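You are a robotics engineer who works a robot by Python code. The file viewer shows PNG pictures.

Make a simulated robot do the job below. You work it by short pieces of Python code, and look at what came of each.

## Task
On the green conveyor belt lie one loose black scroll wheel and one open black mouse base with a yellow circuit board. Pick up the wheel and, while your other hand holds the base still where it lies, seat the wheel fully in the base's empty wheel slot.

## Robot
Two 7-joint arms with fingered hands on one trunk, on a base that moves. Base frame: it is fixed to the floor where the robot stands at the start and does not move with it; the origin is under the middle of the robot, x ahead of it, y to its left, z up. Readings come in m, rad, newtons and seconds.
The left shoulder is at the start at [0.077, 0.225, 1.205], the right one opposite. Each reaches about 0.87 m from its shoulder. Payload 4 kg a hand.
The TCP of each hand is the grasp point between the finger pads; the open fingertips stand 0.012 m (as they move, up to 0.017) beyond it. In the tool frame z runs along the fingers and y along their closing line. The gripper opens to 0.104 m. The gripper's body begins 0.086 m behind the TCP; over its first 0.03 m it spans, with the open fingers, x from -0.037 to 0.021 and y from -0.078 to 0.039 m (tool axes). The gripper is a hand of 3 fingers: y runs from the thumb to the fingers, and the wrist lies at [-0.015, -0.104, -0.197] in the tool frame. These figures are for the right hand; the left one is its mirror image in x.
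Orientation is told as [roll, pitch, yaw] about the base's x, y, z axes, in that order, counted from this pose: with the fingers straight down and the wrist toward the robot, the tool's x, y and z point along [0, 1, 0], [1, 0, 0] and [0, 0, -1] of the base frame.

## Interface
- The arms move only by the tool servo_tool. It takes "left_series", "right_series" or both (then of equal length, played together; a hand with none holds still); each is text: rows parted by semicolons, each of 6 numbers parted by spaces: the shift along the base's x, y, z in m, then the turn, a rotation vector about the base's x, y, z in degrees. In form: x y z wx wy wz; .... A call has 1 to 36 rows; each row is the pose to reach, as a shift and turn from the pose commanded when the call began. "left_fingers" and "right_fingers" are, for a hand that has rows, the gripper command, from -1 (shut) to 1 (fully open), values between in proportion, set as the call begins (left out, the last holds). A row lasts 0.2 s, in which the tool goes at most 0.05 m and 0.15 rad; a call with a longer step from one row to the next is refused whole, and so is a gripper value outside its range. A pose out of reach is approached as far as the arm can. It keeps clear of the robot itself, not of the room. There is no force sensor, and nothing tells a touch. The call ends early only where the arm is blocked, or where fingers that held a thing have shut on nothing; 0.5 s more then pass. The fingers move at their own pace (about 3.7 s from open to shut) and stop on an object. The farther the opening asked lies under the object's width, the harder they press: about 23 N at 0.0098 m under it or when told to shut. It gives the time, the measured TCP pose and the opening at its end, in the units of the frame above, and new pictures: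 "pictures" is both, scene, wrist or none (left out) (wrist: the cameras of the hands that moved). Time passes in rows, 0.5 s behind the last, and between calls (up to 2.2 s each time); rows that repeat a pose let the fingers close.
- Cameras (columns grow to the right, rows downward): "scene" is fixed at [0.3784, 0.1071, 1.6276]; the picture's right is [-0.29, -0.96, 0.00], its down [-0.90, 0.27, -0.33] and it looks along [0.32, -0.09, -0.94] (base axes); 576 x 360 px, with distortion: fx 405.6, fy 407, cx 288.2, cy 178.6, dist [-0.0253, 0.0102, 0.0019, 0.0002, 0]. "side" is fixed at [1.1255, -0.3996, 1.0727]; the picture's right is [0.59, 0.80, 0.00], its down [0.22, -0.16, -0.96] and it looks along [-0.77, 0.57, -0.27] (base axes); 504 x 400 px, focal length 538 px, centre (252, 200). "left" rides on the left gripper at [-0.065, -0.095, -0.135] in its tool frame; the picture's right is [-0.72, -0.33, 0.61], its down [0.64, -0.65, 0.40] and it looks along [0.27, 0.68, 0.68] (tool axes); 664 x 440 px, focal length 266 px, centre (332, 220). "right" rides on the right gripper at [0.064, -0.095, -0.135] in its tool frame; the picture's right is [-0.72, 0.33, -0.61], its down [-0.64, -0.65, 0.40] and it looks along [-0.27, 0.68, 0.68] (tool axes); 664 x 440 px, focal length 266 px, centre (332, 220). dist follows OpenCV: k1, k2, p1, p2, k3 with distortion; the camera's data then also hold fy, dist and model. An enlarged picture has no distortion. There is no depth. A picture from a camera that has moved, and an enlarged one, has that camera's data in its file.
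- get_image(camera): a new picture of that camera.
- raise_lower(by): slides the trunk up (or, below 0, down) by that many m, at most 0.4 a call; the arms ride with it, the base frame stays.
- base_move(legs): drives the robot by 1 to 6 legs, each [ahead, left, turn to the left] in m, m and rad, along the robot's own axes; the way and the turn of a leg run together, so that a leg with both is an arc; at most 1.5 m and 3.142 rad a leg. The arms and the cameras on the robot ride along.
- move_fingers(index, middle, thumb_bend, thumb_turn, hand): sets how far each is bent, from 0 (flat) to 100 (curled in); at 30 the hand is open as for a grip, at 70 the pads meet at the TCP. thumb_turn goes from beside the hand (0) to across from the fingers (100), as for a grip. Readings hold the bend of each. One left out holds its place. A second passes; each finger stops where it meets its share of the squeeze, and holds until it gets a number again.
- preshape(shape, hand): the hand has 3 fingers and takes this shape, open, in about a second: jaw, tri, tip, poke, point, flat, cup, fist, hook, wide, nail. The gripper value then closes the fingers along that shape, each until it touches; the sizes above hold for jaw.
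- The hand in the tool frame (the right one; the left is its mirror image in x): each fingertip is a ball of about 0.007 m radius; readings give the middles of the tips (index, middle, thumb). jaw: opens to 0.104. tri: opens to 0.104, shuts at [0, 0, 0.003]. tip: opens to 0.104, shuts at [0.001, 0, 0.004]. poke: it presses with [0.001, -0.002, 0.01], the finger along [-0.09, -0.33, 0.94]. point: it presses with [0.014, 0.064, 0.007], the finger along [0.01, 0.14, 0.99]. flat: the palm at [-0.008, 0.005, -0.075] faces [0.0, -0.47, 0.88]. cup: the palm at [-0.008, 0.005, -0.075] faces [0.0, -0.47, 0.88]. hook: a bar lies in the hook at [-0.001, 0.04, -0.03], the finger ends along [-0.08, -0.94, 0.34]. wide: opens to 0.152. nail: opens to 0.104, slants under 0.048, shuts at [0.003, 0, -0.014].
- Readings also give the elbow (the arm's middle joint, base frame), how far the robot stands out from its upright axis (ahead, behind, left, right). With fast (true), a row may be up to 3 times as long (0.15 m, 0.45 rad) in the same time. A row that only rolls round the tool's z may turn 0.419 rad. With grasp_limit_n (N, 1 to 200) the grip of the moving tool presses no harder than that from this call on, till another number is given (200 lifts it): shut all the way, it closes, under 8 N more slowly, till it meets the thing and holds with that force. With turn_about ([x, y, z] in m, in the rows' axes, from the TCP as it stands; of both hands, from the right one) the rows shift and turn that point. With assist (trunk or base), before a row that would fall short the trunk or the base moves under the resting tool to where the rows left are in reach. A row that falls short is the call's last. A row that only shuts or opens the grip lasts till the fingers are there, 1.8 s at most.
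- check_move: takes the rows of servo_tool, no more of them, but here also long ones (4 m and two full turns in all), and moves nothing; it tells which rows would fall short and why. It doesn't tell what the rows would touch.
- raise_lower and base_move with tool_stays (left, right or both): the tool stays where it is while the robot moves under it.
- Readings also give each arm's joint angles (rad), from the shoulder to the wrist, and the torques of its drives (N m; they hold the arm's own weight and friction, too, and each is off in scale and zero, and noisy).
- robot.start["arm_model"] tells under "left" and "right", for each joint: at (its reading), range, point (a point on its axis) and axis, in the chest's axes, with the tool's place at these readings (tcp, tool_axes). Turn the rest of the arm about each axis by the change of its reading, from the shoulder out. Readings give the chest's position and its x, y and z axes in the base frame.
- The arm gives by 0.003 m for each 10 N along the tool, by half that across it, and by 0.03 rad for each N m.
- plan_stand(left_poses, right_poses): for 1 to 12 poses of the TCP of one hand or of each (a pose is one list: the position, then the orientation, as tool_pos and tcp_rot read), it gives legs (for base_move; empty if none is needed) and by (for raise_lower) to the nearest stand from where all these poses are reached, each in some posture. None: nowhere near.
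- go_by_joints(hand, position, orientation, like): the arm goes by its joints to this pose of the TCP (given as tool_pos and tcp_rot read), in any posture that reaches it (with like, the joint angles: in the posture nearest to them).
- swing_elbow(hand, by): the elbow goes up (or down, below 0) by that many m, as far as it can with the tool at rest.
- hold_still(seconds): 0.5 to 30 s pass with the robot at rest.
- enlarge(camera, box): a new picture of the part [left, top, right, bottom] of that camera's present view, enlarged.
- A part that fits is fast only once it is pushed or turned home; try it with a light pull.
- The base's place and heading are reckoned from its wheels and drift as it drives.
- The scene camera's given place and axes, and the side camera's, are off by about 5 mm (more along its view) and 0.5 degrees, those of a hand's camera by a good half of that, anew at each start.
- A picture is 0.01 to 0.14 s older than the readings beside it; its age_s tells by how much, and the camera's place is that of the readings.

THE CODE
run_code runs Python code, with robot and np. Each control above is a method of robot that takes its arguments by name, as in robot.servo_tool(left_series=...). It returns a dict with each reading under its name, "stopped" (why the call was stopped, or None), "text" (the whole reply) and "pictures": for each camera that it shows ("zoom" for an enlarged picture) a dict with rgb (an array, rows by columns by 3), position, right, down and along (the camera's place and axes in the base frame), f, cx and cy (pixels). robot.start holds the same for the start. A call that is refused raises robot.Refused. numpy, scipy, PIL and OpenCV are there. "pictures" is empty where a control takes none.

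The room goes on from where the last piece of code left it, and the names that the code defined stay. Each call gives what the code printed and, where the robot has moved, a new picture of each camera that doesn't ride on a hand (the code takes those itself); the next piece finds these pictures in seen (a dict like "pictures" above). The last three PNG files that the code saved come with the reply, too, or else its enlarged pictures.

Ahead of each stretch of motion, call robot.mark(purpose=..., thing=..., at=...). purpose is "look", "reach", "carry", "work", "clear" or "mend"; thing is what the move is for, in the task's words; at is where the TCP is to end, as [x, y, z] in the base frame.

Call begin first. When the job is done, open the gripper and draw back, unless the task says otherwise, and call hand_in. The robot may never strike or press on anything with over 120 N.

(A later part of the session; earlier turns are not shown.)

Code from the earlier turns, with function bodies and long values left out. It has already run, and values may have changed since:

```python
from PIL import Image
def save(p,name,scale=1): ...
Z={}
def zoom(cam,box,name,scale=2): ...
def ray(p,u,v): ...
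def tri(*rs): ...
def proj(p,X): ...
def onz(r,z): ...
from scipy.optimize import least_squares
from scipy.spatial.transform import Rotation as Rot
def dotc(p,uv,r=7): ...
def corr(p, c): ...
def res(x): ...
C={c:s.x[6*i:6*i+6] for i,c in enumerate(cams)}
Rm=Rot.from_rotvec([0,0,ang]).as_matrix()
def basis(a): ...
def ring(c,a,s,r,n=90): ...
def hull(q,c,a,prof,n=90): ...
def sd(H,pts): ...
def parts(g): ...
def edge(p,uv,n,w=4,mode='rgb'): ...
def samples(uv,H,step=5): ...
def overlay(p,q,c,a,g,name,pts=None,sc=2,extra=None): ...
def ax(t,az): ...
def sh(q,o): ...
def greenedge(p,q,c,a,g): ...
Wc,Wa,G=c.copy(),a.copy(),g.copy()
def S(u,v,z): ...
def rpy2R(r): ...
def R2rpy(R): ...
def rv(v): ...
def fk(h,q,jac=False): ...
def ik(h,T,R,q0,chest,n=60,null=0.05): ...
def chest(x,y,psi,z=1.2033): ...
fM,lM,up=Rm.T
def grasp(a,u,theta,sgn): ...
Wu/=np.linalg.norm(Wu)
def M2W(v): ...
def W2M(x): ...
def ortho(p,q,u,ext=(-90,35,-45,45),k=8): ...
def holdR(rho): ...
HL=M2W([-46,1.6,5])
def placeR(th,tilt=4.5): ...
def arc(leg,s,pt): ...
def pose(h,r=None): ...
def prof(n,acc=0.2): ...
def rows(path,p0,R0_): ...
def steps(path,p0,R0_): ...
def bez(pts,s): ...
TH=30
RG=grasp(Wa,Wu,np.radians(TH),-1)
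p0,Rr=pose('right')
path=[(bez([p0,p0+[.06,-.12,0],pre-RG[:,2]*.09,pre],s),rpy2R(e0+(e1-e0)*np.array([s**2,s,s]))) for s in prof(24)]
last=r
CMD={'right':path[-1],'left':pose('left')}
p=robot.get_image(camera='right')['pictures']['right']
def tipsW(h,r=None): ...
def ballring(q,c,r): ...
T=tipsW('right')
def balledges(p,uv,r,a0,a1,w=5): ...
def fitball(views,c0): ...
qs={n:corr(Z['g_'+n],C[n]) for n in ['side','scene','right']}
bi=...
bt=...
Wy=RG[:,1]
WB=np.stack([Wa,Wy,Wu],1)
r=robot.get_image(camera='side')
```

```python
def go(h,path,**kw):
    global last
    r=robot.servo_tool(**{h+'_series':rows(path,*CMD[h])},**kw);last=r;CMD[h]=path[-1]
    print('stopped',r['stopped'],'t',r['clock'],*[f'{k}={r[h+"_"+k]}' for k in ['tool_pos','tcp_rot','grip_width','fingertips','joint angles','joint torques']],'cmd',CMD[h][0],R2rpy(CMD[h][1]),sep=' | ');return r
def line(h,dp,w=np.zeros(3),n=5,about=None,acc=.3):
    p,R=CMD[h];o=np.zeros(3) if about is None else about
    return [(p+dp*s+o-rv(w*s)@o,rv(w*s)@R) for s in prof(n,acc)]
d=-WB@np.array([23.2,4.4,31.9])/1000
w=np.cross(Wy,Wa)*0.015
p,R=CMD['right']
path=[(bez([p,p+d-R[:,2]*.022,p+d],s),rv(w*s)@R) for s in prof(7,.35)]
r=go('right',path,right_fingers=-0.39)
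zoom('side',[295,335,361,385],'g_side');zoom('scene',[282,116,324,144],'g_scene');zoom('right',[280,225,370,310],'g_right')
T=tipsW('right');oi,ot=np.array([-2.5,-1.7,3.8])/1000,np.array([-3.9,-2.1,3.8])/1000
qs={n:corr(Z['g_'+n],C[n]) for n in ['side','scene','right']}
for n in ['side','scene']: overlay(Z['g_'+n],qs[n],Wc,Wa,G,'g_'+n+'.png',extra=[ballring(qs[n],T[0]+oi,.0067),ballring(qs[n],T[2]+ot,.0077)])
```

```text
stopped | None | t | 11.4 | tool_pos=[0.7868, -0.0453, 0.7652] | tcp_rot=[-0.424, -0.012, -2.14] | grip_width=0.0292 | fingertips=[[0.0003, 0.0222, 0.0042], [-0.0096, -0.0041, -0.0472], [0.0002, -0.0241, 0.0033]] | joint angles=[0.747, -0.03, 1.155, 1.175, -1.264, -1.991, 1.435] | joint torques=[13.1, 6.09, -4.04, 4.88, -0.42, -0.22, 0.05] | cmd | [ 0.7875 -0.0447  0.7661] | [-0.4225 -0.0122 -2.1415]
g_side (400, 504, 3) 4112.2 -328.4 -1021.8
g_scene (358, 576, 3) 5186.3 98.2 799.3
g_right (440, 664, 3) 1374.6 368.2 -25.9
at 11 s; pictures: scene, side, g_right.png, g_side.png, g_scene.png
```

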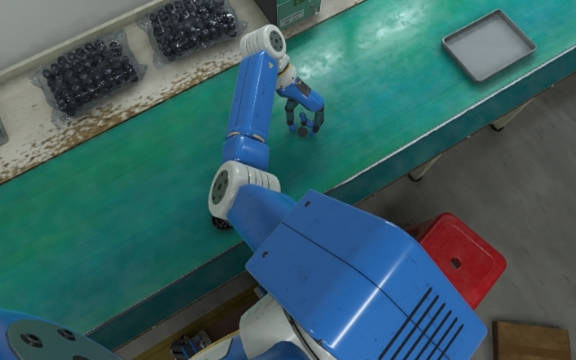

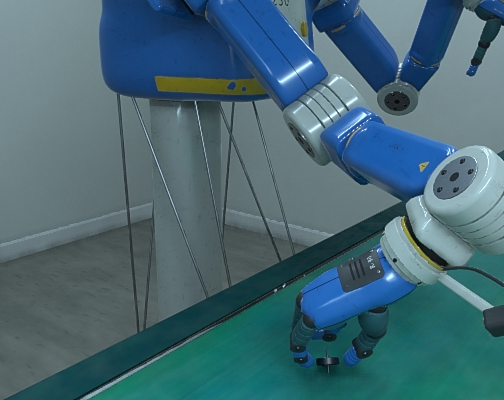

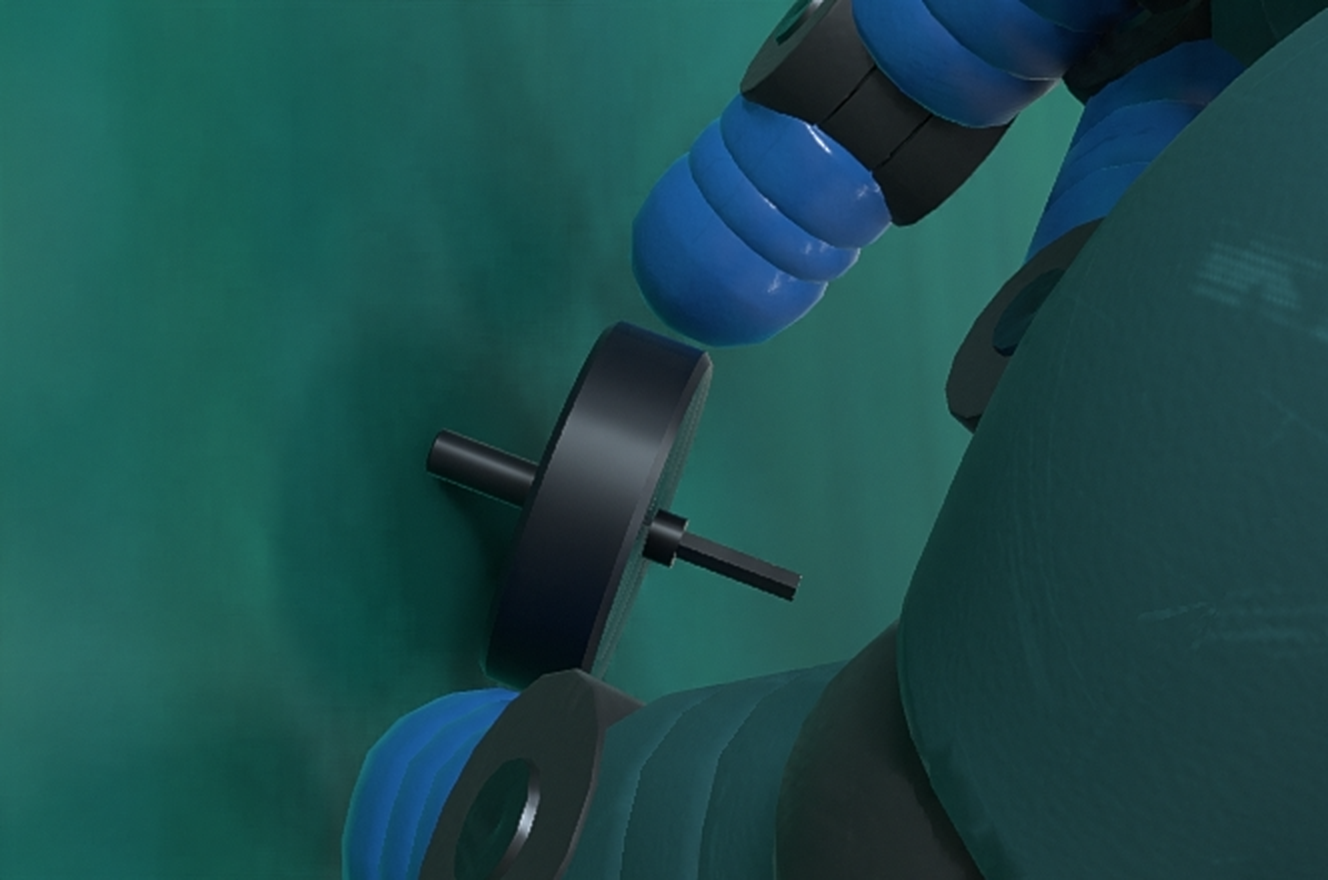

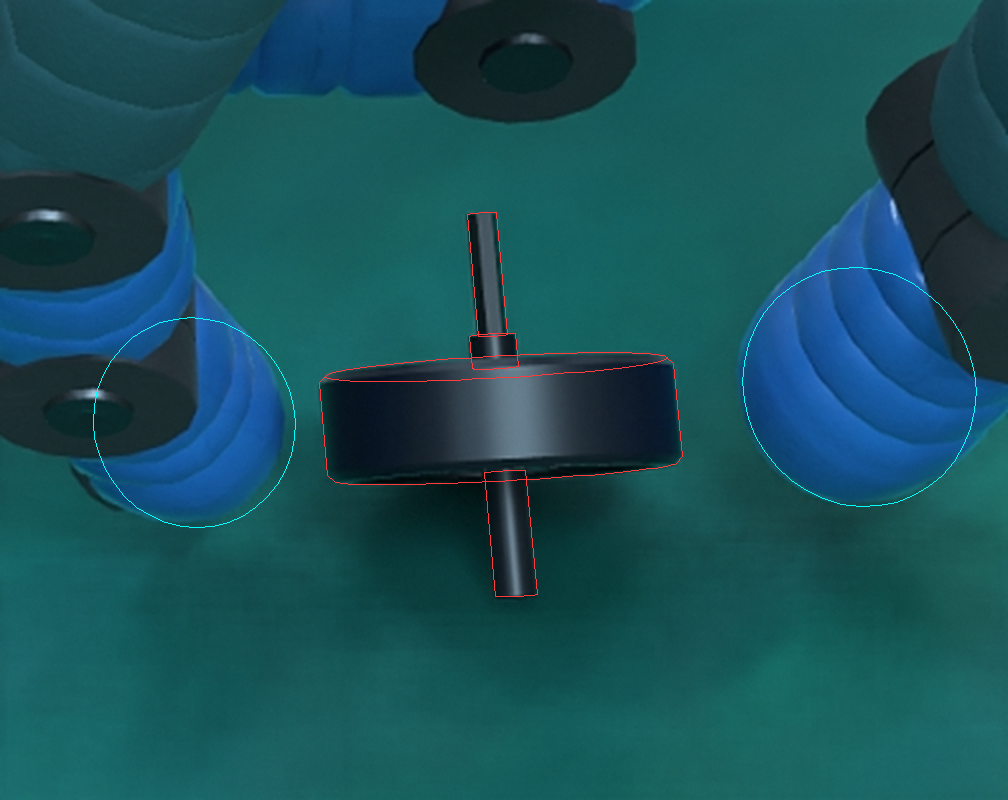

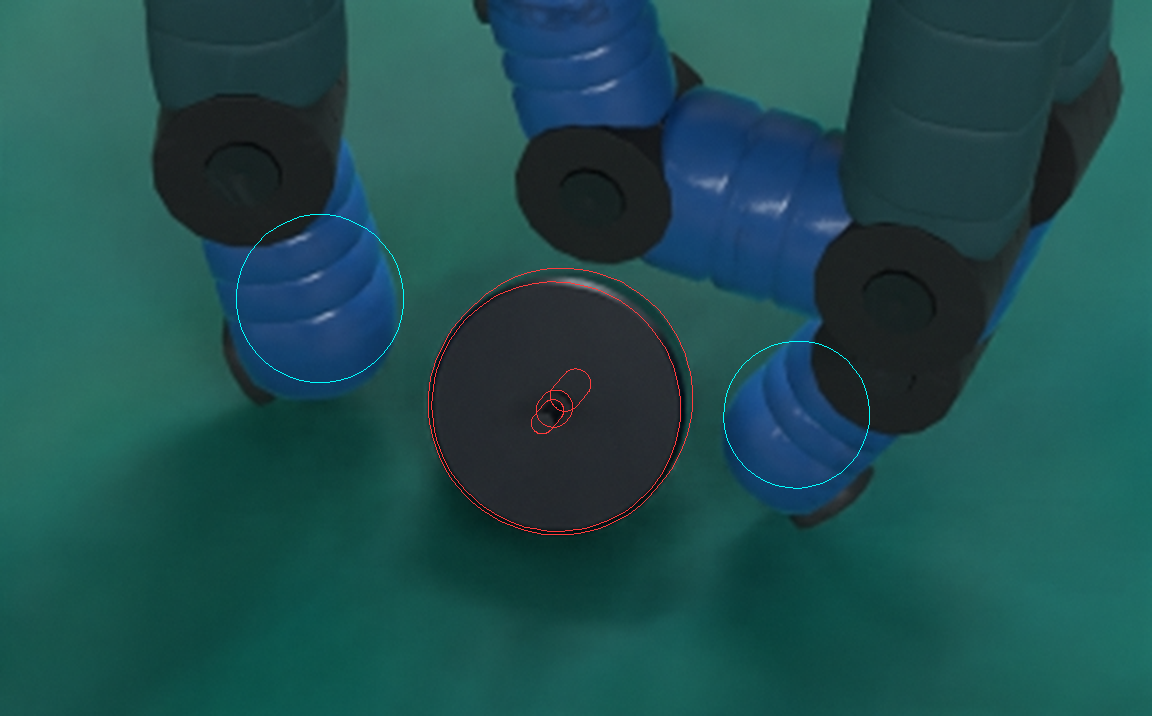

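```python
bi=fitball([(qs['side'],balledges(Z['g_side'],(182,420),102,-15,110)),(qs['scene'],balledges(Z['g_scene'],(797,441),73,105,215))],T[0])
bt=fitball([(qs['side'],balledges(Z['g_side'],(854,380),117,70,205)),(qs['scene'],balledges(Z['g_scene'],(314,318),83,-15,105))],T[2])
print(bi,bt,(bi[0]-T[0])*1000,(bt[0]-T[2])*1000)
print('in wheel frame',WB.T@(bi[0]-Wc)*1000,WB.T@(bt[0]-Wc)*1000)
Z['pre_right']=Z['g_right'];pre_read=dict(last)
```

```text
(array([ 0.7692, -0.0646,  0.7649]), np.float64(7.035647321256447), np.float64(0.059433191919863196)) (array([ 0.7937, -0.0256,  0.7649]), np.float64(7.696990805346141), np.float64(0.10516867803635022)) [-4.3699 -1.3746  3.4176] [-5.078  -1.2441  3.0313]
in wheel frame [ 1.1577 22.215   2.5043] [  1.1232 -23.8219   2.4145]
at 11 s; pictures: none, as the robot has not moved
```

```python
p,R=CMD['right'];p=p+WB@np.array([-.7,.5,.5])/1000
r=go('right',[(p,R)]*4,right_fingers=-1,grasp_limit_n=7)
zoom('side',[295,335,361,385],'g_side');zoom('scene',[282,116,324,144],'g_scene');zoom('right',[280,225,370,310],'g_right')
T=tipsW('right');oi,ot=np.array([-4.4,-1.4,3.4])/1000,np.array([-5.1,-1.2,3.0])/1000
qs={n:corr(Z['g_'+n],C[n]) for n in ['side','scene','right']}
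for n in ['side','scene']: overlay(Z['g_'+n],qs[n],Wc,Wa,G,'g_'+n+'.png',extra=[ballring(qs[n],T[0]+oi,.007),ballring(qs[n],T[2]+ot,.0077)])
```

```text
stopped | None | t | 12.7 | tool_pos=[0.7875, -0.0455, 0.7656] | tcp_rot=[-0.423, -0.01, -2.142] | grip_width=0.02 | fingertips=[[0.0, 0.0174, 0.0039], [-0.0091, -0.004, -0.0512], [0.0001, -0.0169, 0.0038]] | joint angles=[0.747, -0.028, 1.157, 1.173, -1.262, -1.99, 1.435] | joint torques=[13.15, 5.2, -3.83, 5.18, -0.52, -0.15, 0.0] | cmd | [ 0.7879 -0.0455  0.7658] | [-0.4225 -0.0122 -2.1415]
g_side (400, 504, 3) 4112.2 -328.4 -1021.8
g_scene (358, 576, 3) 5186.3 98.2 799.3
g_right (440, 664, 3) 1374.6 368.2 -25.9
at 13 s; pictures: scene, side, g_right.png, g_side.png, g_scene.png
```

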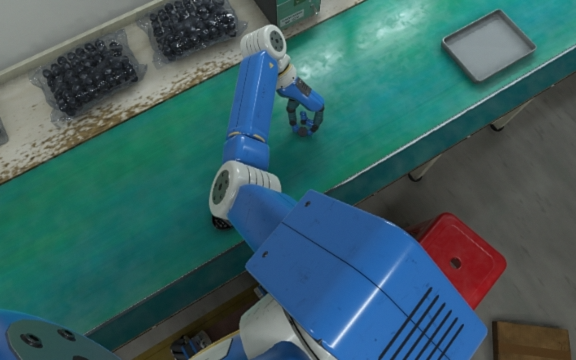

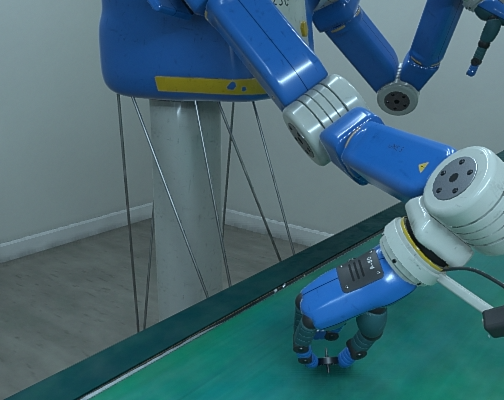

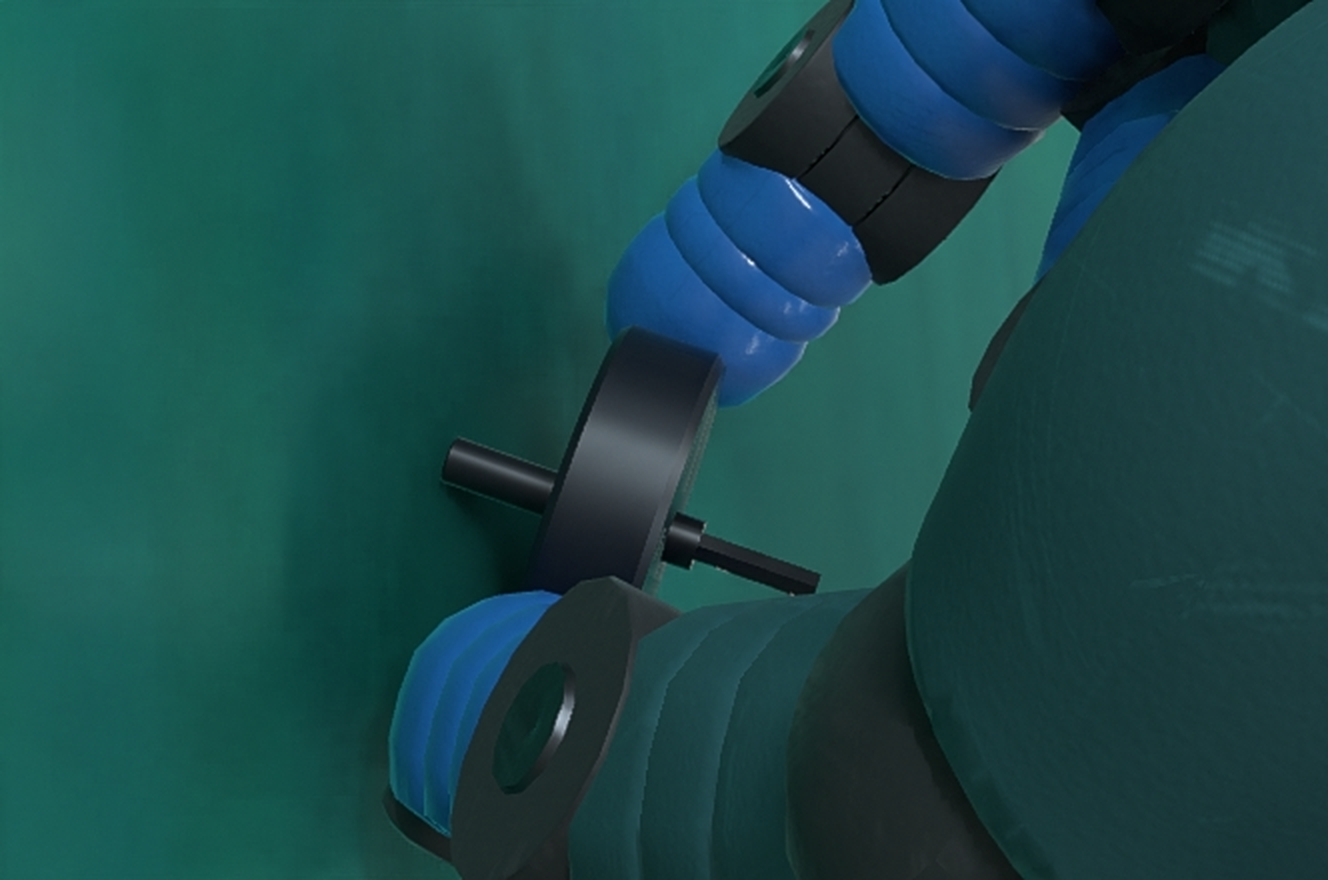

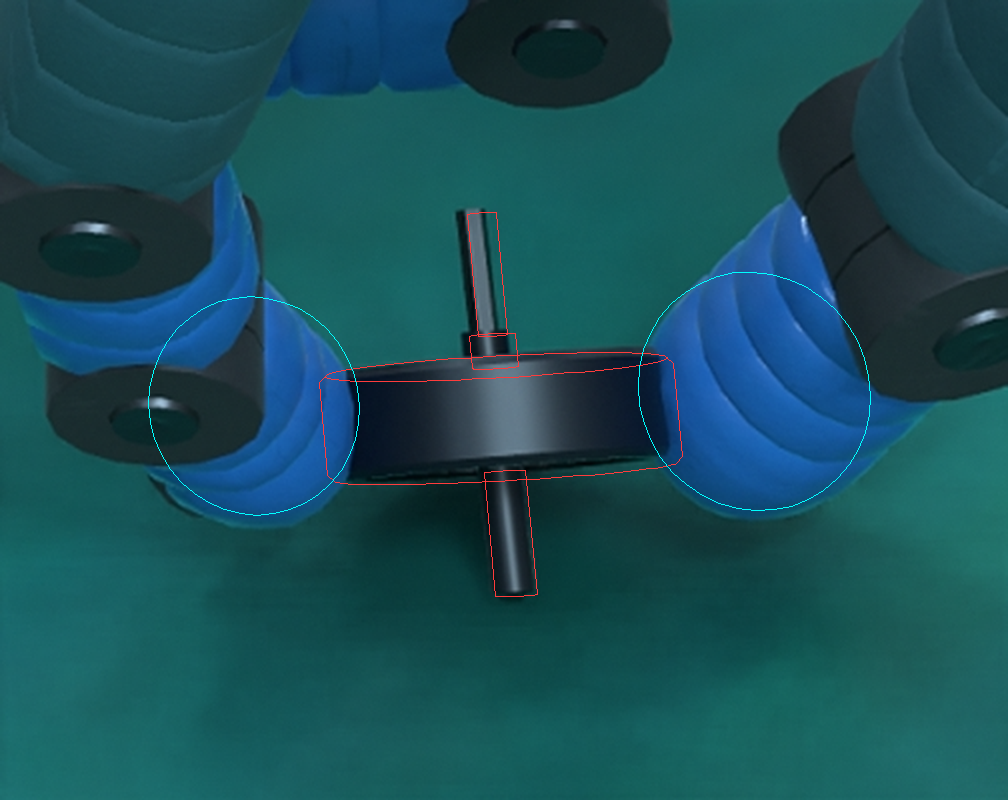

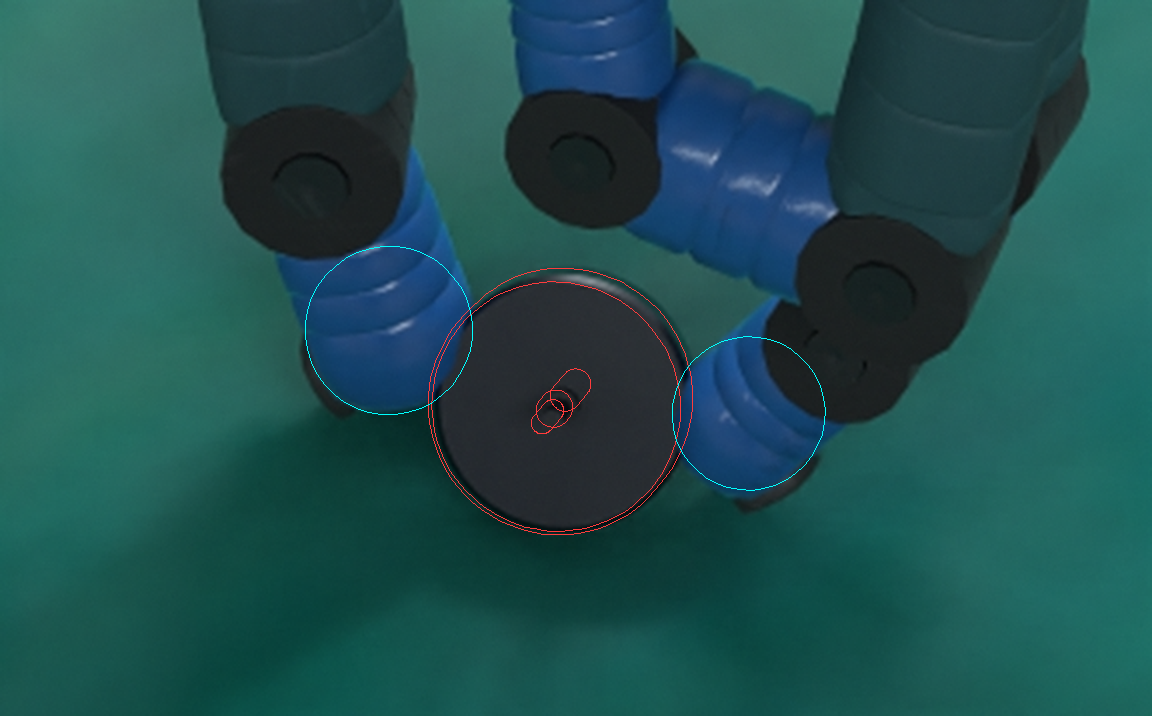

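```python
OFF=np.array([-4.5,-1.4,3.3])/1000   # camera frame = readings + OFF
p0,Rr=CMD['right']
wt=Rr.T@(Wc-OFF-p0);at=Rr.T@Wa;print('wheel in tool',wt*1000,at)
RP=placeR(TH,3.0)
hov=M2W([0,-2,8.5+28])-OFF-RP@wt
e0,e1=R2rpy(Rr),R2rpy(RP);N=36
sp=prof(N,.12);sr=np.r_[0,0,prof(N-2,.11)]
pathR=[]
for i in range(N):
    t=(i+1)/N;s=sr[i];k=np.clip((t-.3)/.7,0,1);k=k*k*(3-2*k)
    lift=np.clip(t/.25,0,1);lift=lift*lift*(3-2*lift);dn=np.clip((t-.75)/.25,0,1);dn=dn*dn*(3-2*dn)
    p=p0+(hov-p0)*k;p[2]=p0[2]+(0.82-p0[2])*lift+(hov[2]-0.82)*dn
    pathR.append((p,rpy2R(e0+(e1-e0)*s)))
print(steps(pathR,p0,Rr),[round(x[0][2],4) for x in pathR[:6]])
RL=holdR(np.radians(40));pl,Rl=CMD['left'];preL=HL-OFF-RL[:,2]*.035
el0,el1=R2rpy(Rl),R2rpy(RL)
pathL=[(bez([pl,pl+[0,-.15,-.05],preL-RL[:,2]*.1,preL],s),rpy2R(el0+(el1-el0)*s)) for s in np.r_[np.zeros(14),prof(N-14,.3)]]
print(steps(pathL,pl,Rl),preL,el1)
print(robot.check_move(right_series=rows(pathR,p0,Rr),left_series=rows(pathL,pl,Rl))['text'])
print(robot.check_move(right_series=rows(pathR[1:]+[(hov-[0,0,.03],RP)],p0,Rr),left_series=rows(pathL[1:]+[(HL-OFF,RL)],pl,Rl))['text'])
```

```text
wheel in tool [-0.8482  0.2715  7.6131] [-0.8659  0.015  -0.4999]
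(np.float64(0.01321631717765735), 0.14687143072045855) [np.float64(0.7677), np.float64(0.7727), np.float64(0.7799), np.float64(0.7884), np.float64(0.7974), np.float64(0.806)]
(np.float64(0.036073234199793115), 0.047565132638823934) [0.6258 0.1966 0.7886] [-0.6981  0.      0.5869]
left hand would fall short: row 20, 21, 22, 23, 24, 25, 26, 27, 28 (row 20: joint 4, 6 at its end (1 is at the shoulder); short by 0.018 m and 0.017 rad; another posture of the arm reaches the last pose; with assist the robot looks for a place from which the rows are in reach)
right hand would fall short: row 26 (row 26: the arm would meet the robot's body; short by 0.009 m and 4.294 rad; another posture of the arm reaches the last pose; with assist the robot looks for a place from which the rows are in reach)
left fingertips at the last pose, as now bent (base frame): [[0.678, 0.224, 0.79], [0.672, 0.235, 0.778], [0.577, 0.163, 0.786]]
right fingertips at the last pose, as now bent (base frame): [[0.652, 0.151, 0.796], [0.695, 0.151, 0.839], [0.671, 0.123, 0.796]]
left hand would fall short: row 19, 20, 21, 22, 23, 24, 25, 26, 27 (row 19: joint 4, 6 at its end (1 is at the shoulder); short by 0.01 m and 0.017 rad; another posture of the arm reaches the last pose; with assist the robot looks for a place from which the rows are in reach)
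right hand would fall short: row 25 (row 25: the arm would meet the robot's body; short by 0.009 m and 4.294 rad; another posture of the arm reaches the last pose; with assist the robot looks for a place from which the rows are in reach)
left fingertips at the last pose, as now bent (base frame): [[0.69, 0.205, 0.763], [0.684, 0.216, 0.751], [0.59, 0.145, 0.76]]
right fingertips at the last pose, as now bent (base frame): [[0.652, 0.151, 0.766], [0.695, 0.151, 0.809], [0.671, 0.123, 0.766]]
at 13 s; pictures: scene, side
```

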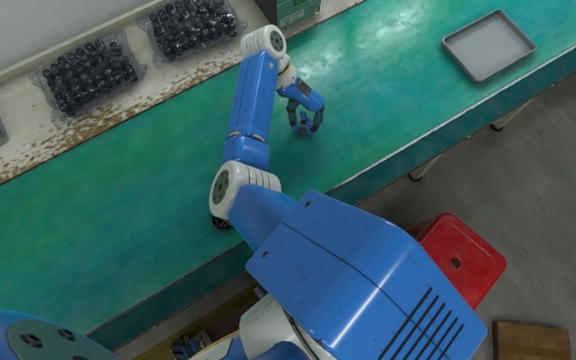

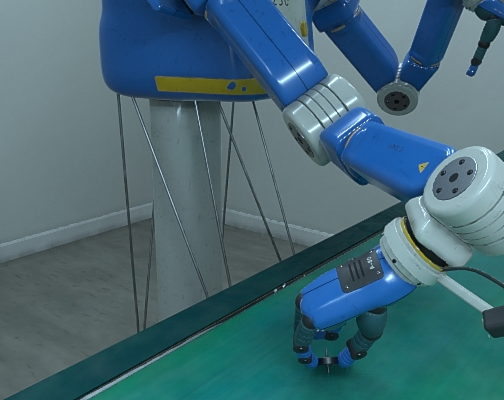

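```python
def sm(t): t=np.clip(t,0,1);return t*t*(3-2*t)
def mkR(t0,zc=0.82,bul=np.zeros(3)):
    P_=[]
    for i in range(N):
        t=(i+1)/N;k=sm((t-t0)/(1-t0))
        p=p0+(hov-p0)*k+4*k*(1-k)*bul;p[2]=p0[2]+(zc-p0[2])*sm(t/.25)+(hov[2]-zc)*sm((t-.75)/.25)
        P_.append((p,rpy2R(e0+(e1-e0)*sr[i])))
    return P_
def mkL(n0):
    return [(bez([pl,pl+[0.04,-.04,-.12],preL-RL[:,2]*.09+[.03,.04,-.02],preL],s),rpy2R(el0+(el1-el0)*s)) for s in np.r_[np.zeros(n0),prof(N-n0,.3)]]
for t0 in [.3,.45,.55]:
    print(t0,robot.check_move(right_series=rows(mkR(t0,.812,np.array([.02,0,0])),p0,Rr),left_series=rows(mkL(14),pl,Rl))['text'].split('left fingertips')[0])
```

```text
0.3 right hand would fall short: row 26 (row 26: the arm would meet the robot's body; short by 0.009 m and 4.206 rad; another posture of the arm reaches the last pose; with assist the robot looks for a place from which the rows are in reach)

0.45 right hand would fall short: row 26, 27, 28, 29, 30, 31, 32, 33, 34, 35, 36 (row 26: joint 5, 7 at its end (1 is at the shoulder); short by 0.007 m and 2.304 rad; another posture of the arm reaches the last pose; with assist the robot looks for a place from which the rows are in reach)

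0.55 right hand would fall short: row 26, 27, 28, 29, 30, 31, 32, 33, 34, 35, 36 (row 26: joint 5, 7 at its end (1 is at the shoulder); short by 0.007 m and 2.217 rad; another posture of the arm reaches the last pose; with assist the robot looks for a place from which the rows are in reach)
at 13 s; pictures: scene, side
```

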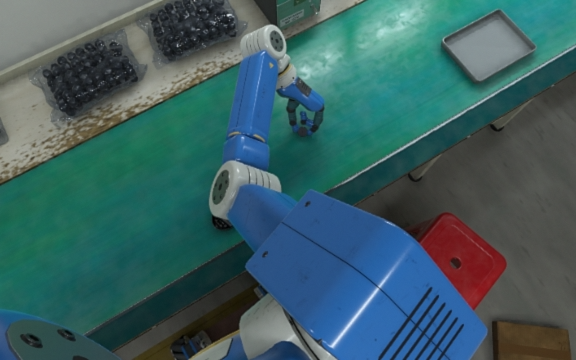

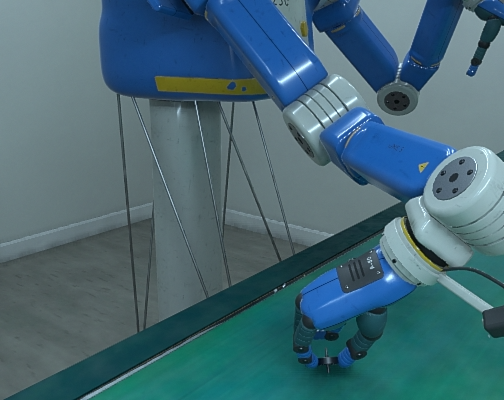

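```python
def rows(path,p0,R0_):
    out=[];prev=np.zeros(3)
    for p,R in path:
        w=Rot.from_matrix(R@R0_.T).as_rotvec();n=np.linalg.norm(w)
        if n>1e-6:
            w2=w*(n-2*np.pi)/n
            if np.linalg.norm(w2-prev)<np.linalg.norm(w-prev): w=w2
        prev=w;out.append(' '.join(f'{v:.5f}' for v in np.r_[p-p0,np.degrees(w)]))
    return '; '.join(out)
pathR=mkR(.25,.812);pathL=mkL(14)
print(steps(pathR,p0,Rr),steps(pathL,pl,Rl))
print(robot.check_move(right_series=rows(pathR,p0,Rr),left_series=rows(pathL,pl,Rl))['text'])
```

```text
(np.float64(0.012336841814096559), 0.14687143072045855) (np.float64(0.03737872941545541), 0.047565132638823934)
every row is in reach
left fingertips at the last pose, as now bent (base frame): [[0.678, 0.224, 0.79], [0.672, 0.235, 0.778], [0.577, 0.163, 0.786]]
right fingertips at the last pose, as now bent (base frame): [[0.652, 0.151, 0.796], [0.695, 0.151, 0.839], [0.671, 0.123, 0.796]]
at 13 s; pictures: scene, side
```

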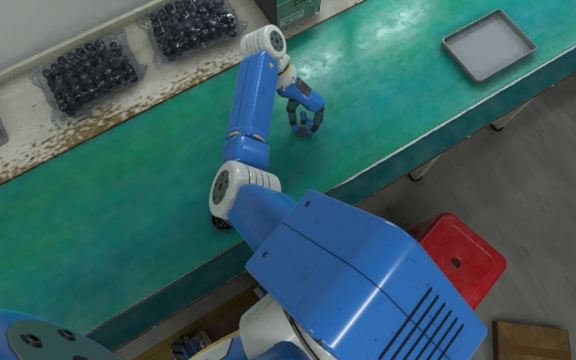

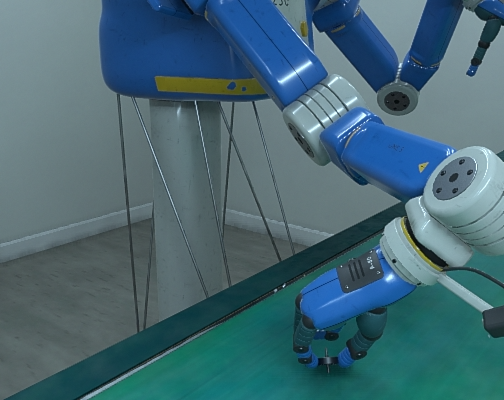

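```python
robot.mark(purpose='carry',thing='scroll wheel',at=[float(v) for v in hov])
robot.preshape(shape='tip',hand='left')
r=robot.servo_tool(right_series=rows(pathR,p0,Rr),left_series=rows(pathL,pl,Rl),left_fingers=0.5);last=r;print(r['text'])
CMD={'right':pathR[-1],'left':pathL[-1]};print(CMD['right'][0],R2rpy(CMD['right'][1]),CMD['left'][0],R2rpy(CMD['left'][1]))
for c_ in ['left','right']:
    p=robot.get_image(camera=c_)['pictures'][c_]; save(p,c_+'.png',2);Z[c_]=p
zoom('side',[310,210,420,300],'h_side')
```

```text
clock: 22.0
left_tool_pos: [0.6274, 0.1968, 0.7893]
left_tcp_rot: [-0.698, 0.001, 0.583]
left_grip_width: 0.0772
left_shape: tip
left_bend: [40.0, 93.0, 40.0, 99.0]
left_fingertips: [[0.0001, 0.046, 0.0042], [0.0097, -0.0043, -0.0471], [0.0002, -0.0467, 0.0031]]
left_joint angles: [-0.021, 0.134, -1.094, 1.937, -0.504, -1.065, 1.646]
left_joint torques: [2.39, -6.65, 1.52, 8.36, -0.27, 0.88, -0.04]
left_elbow: [0.2249, 0.4708, 0.8808]
right_tool_pos: [0.6642, 0.1384, 0.7999]
right_tcp_rot: [0.526, -0.054, 2.155]
right_grip_width: 0.02
right_shape: tip
right_bend: [62.0, 100.0, 62.0, 100.0]
right_fingertips: [[0.0009, 0.0173, 0.0043], [-0.0074, -0.0026, -0.0593], [0.0004, -0.0177, 0.0028]]
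right_joint angles: [0.375, 0.791, -0.55, 1.553, 1.688, -1.756, -1.101]
right_joint torques: [10.21, 7.04, 5.79, 4.32, 0.78, -0.07, 0.02]
right_elbow: [0.5865, -0.1146, 0.996]
left joints allow a turn about the tool's z of: [5.585, 0.0]
right joints allow a turn about the tool's z of: [3.665, -2.094]
trunk travel left (down, up): [-0.618, 0.322]
robot x, y, heading: [0.2394, 0.2152, 0.367]
stands out: [0.562, 0.347, 0.312, 0.514]
chest position: [0.2412, 0.215, 1.2046]
chest axes: [[0.9346, 0.3557, -0.0016], [-0.3557, 0.9346, 0.0013], [0.002, -0.0007, 1.0]]
[0.6637 0.1387 0.8003] [ 0.5236 -0.0524  2.1577] [0.6258 0.1966 0.7886] [-0.6981  0.      0.5869]
h_side (400, 504, 3) 2393.4 -250.2 -44.4
at 22 s; pictures: scene, side, left.png, right.png, h_side.png
```

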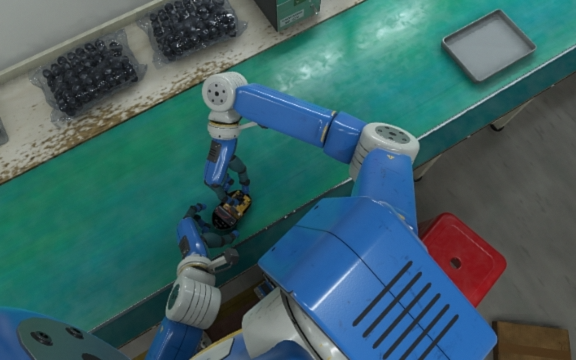

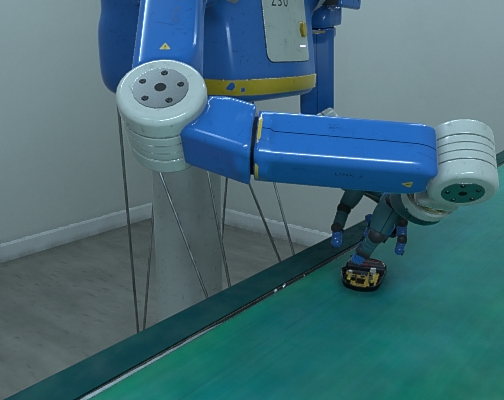

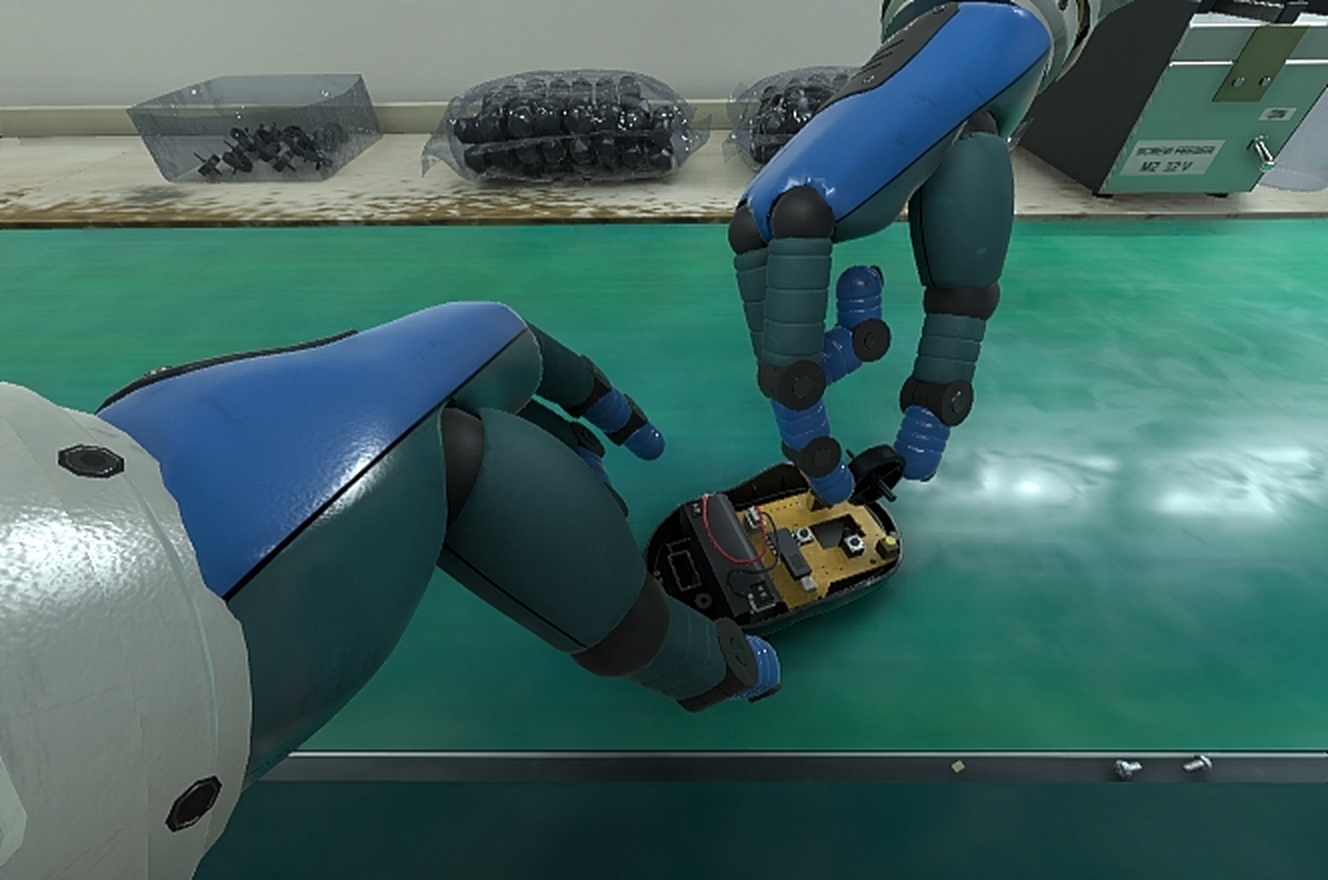

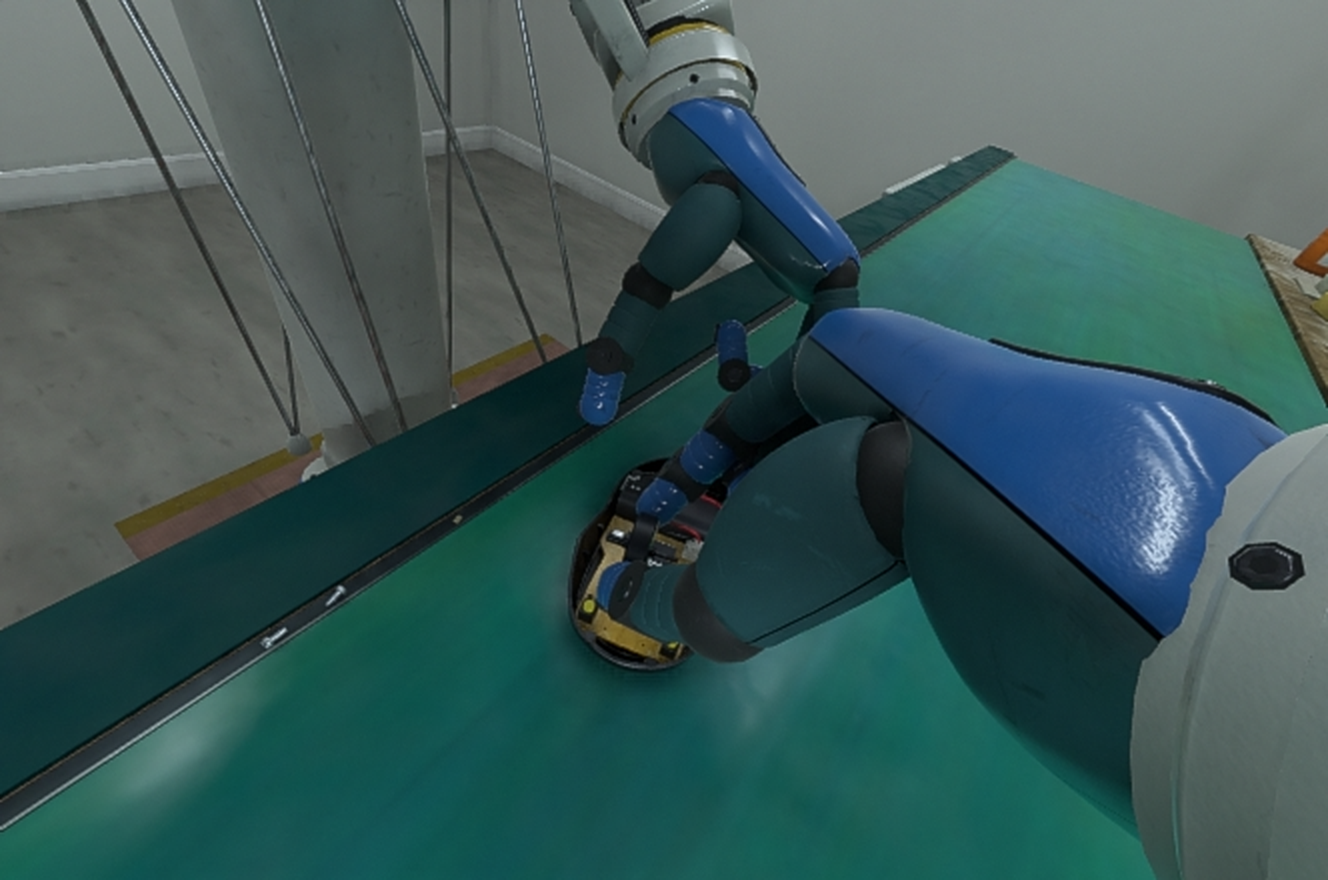

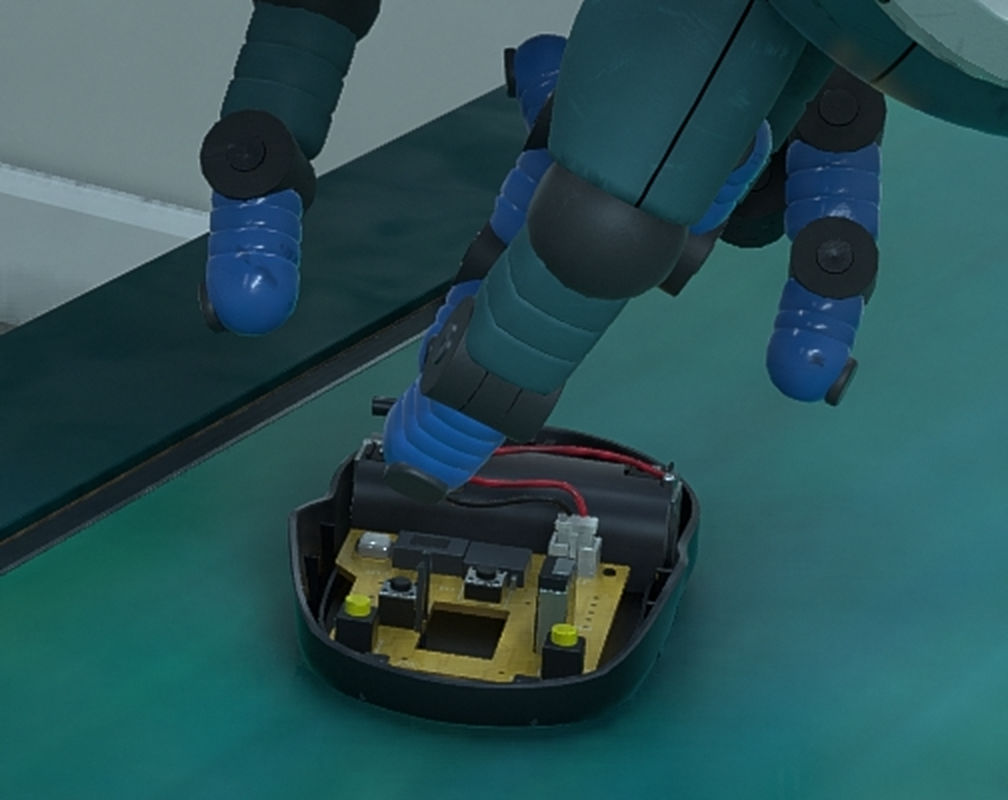

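```python
zoom('scene',[188,196,252,252],'l_scene');zoom('side',[324,220,416,270],'l_side');zoom('right',[280,225,370,310],'g_right')
T=tipsW('left');print(W2M(T+OFF))
qs={n:corr(Z['l_'+n],C[n]) for n in ['side','scene']}
for n in ['side','scene']:
    overlay(Z['l_'+n],qs[n],M2W([0,-2,36.5]),lM,G,'l_'+n+'.png',extra=[ballring(qs[n],T[0]+OFF,.007),ballring(qs[n],T[2]+OFF,.0077)])
    print(n,proj(qs[n],T[0]+OFF)*2,proj(qs[n],T[2]+OFF)*2)
```

```text
l_scene (358, 576, 3) 2600.7 725.7 -111.2
l_side (400, 504, 3) 2950.1 -394.4 -46.5
g_right (440, 664, 3) 1374.6 368.2 -25.9
[[ -65.0334   49.0279   29.206 ]
 [-105.5548   -1.0805   62.3889]
 [ -66.1803  -43.6675   30.0772]]
side [855.1199 453.9492] [168.3492 365.1515]
scene [339.0947 124.6556] [745.1619 478.6545]
at 22 s; pictures: g_right.png, l_side.png, l_scene.png
```

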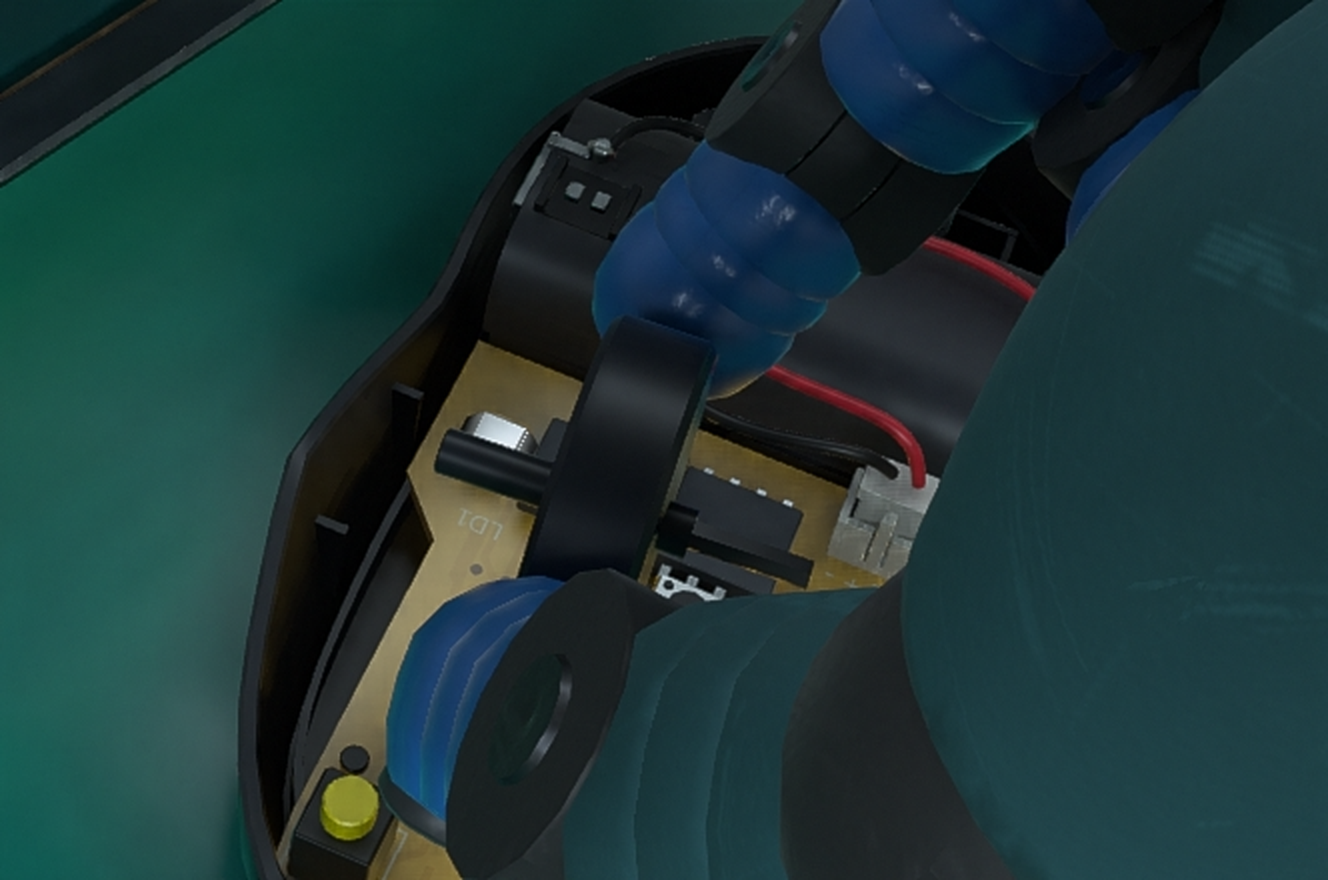

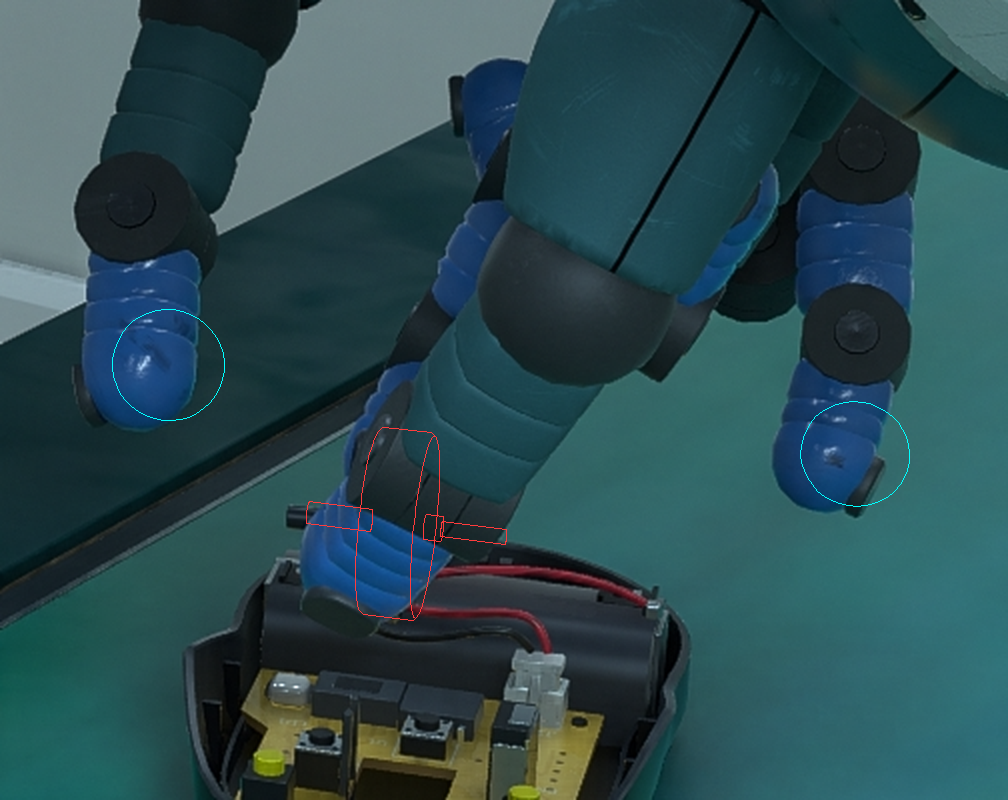

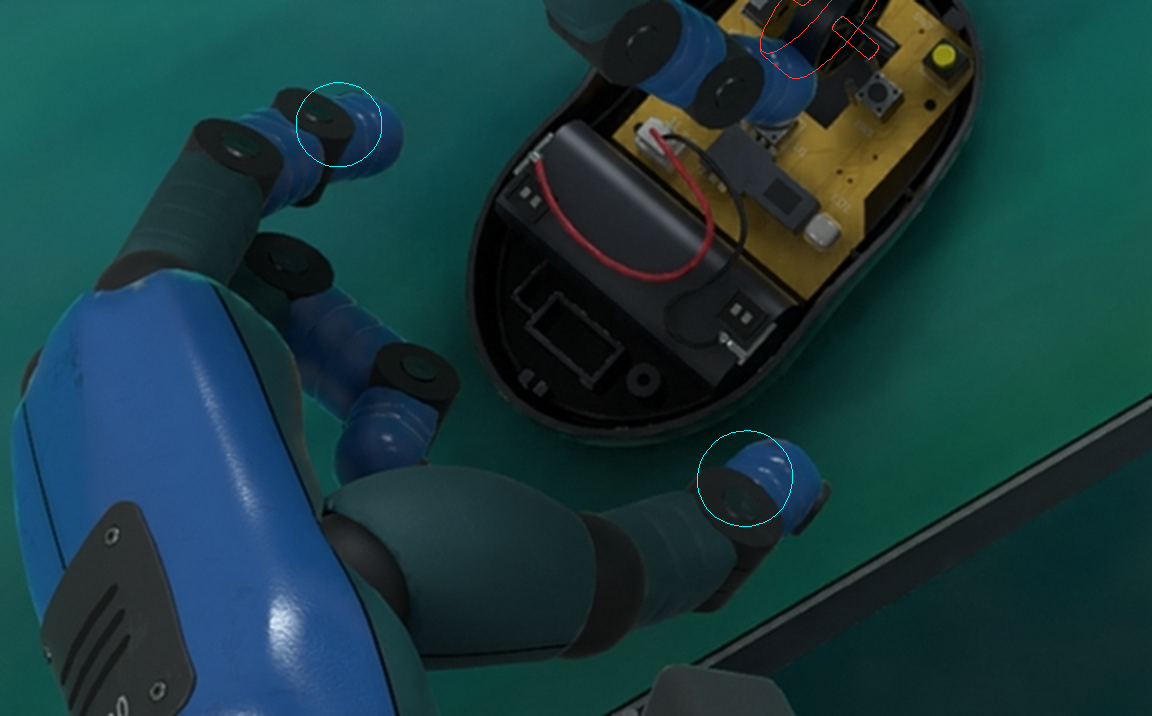

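```python
li=tri(ray(qs['side'],824/2,460/2),ray(qs['scene'],362/2,137/2));lt=tri(ray(qs['side'],139/2,374/2),ray(qs['scene'],773/2,486/2))
print(W2M(li[0]),li[1],W2M(lt[0]),lt[1])
mid=(W2M(li[0])+W2M(lt[0]))/2+[0,.35,0]
dL=Rm@(np.array([-44.5,1.5,2.2])-mid)/1000;print(dL,Rm.T@dL*1000)
pathL=line('left',dL,n=6,acc=.4)
print(robot.check_move(left_series=rows(pathL,*CMD['left']))['text'])
ortho(Z['m_scene'],corr(Z['m_scene'],C['scene']),5).save('or_scene.png')
im=Image.open('m_side.png');Image.fromarray((255*(np.asarray(im)/255.)**.55).astype('uint8')).save('m_side2.png')
```

```text
[-64.074   45.0626  28.1562] [8.527826430252078e-05, 8.527826430264835e-05] [-64.1457 -47.5167  28.9635] [0.0001847538323011844, 0.00018475383230128143]
[ 0.0128 -0.015  -0.0264] [ 19.6099   2.3771 -26.3598]
every row is in reach
left fingertips at the last pose, as now bent (base frame): [[0.678, 0.205, 0.759], [0.615, 0.211, 0.792], [0.6, 0.154, 0.759]]
at 22 s; pictures: scene, side, or_scene.png, m_side2.png
```

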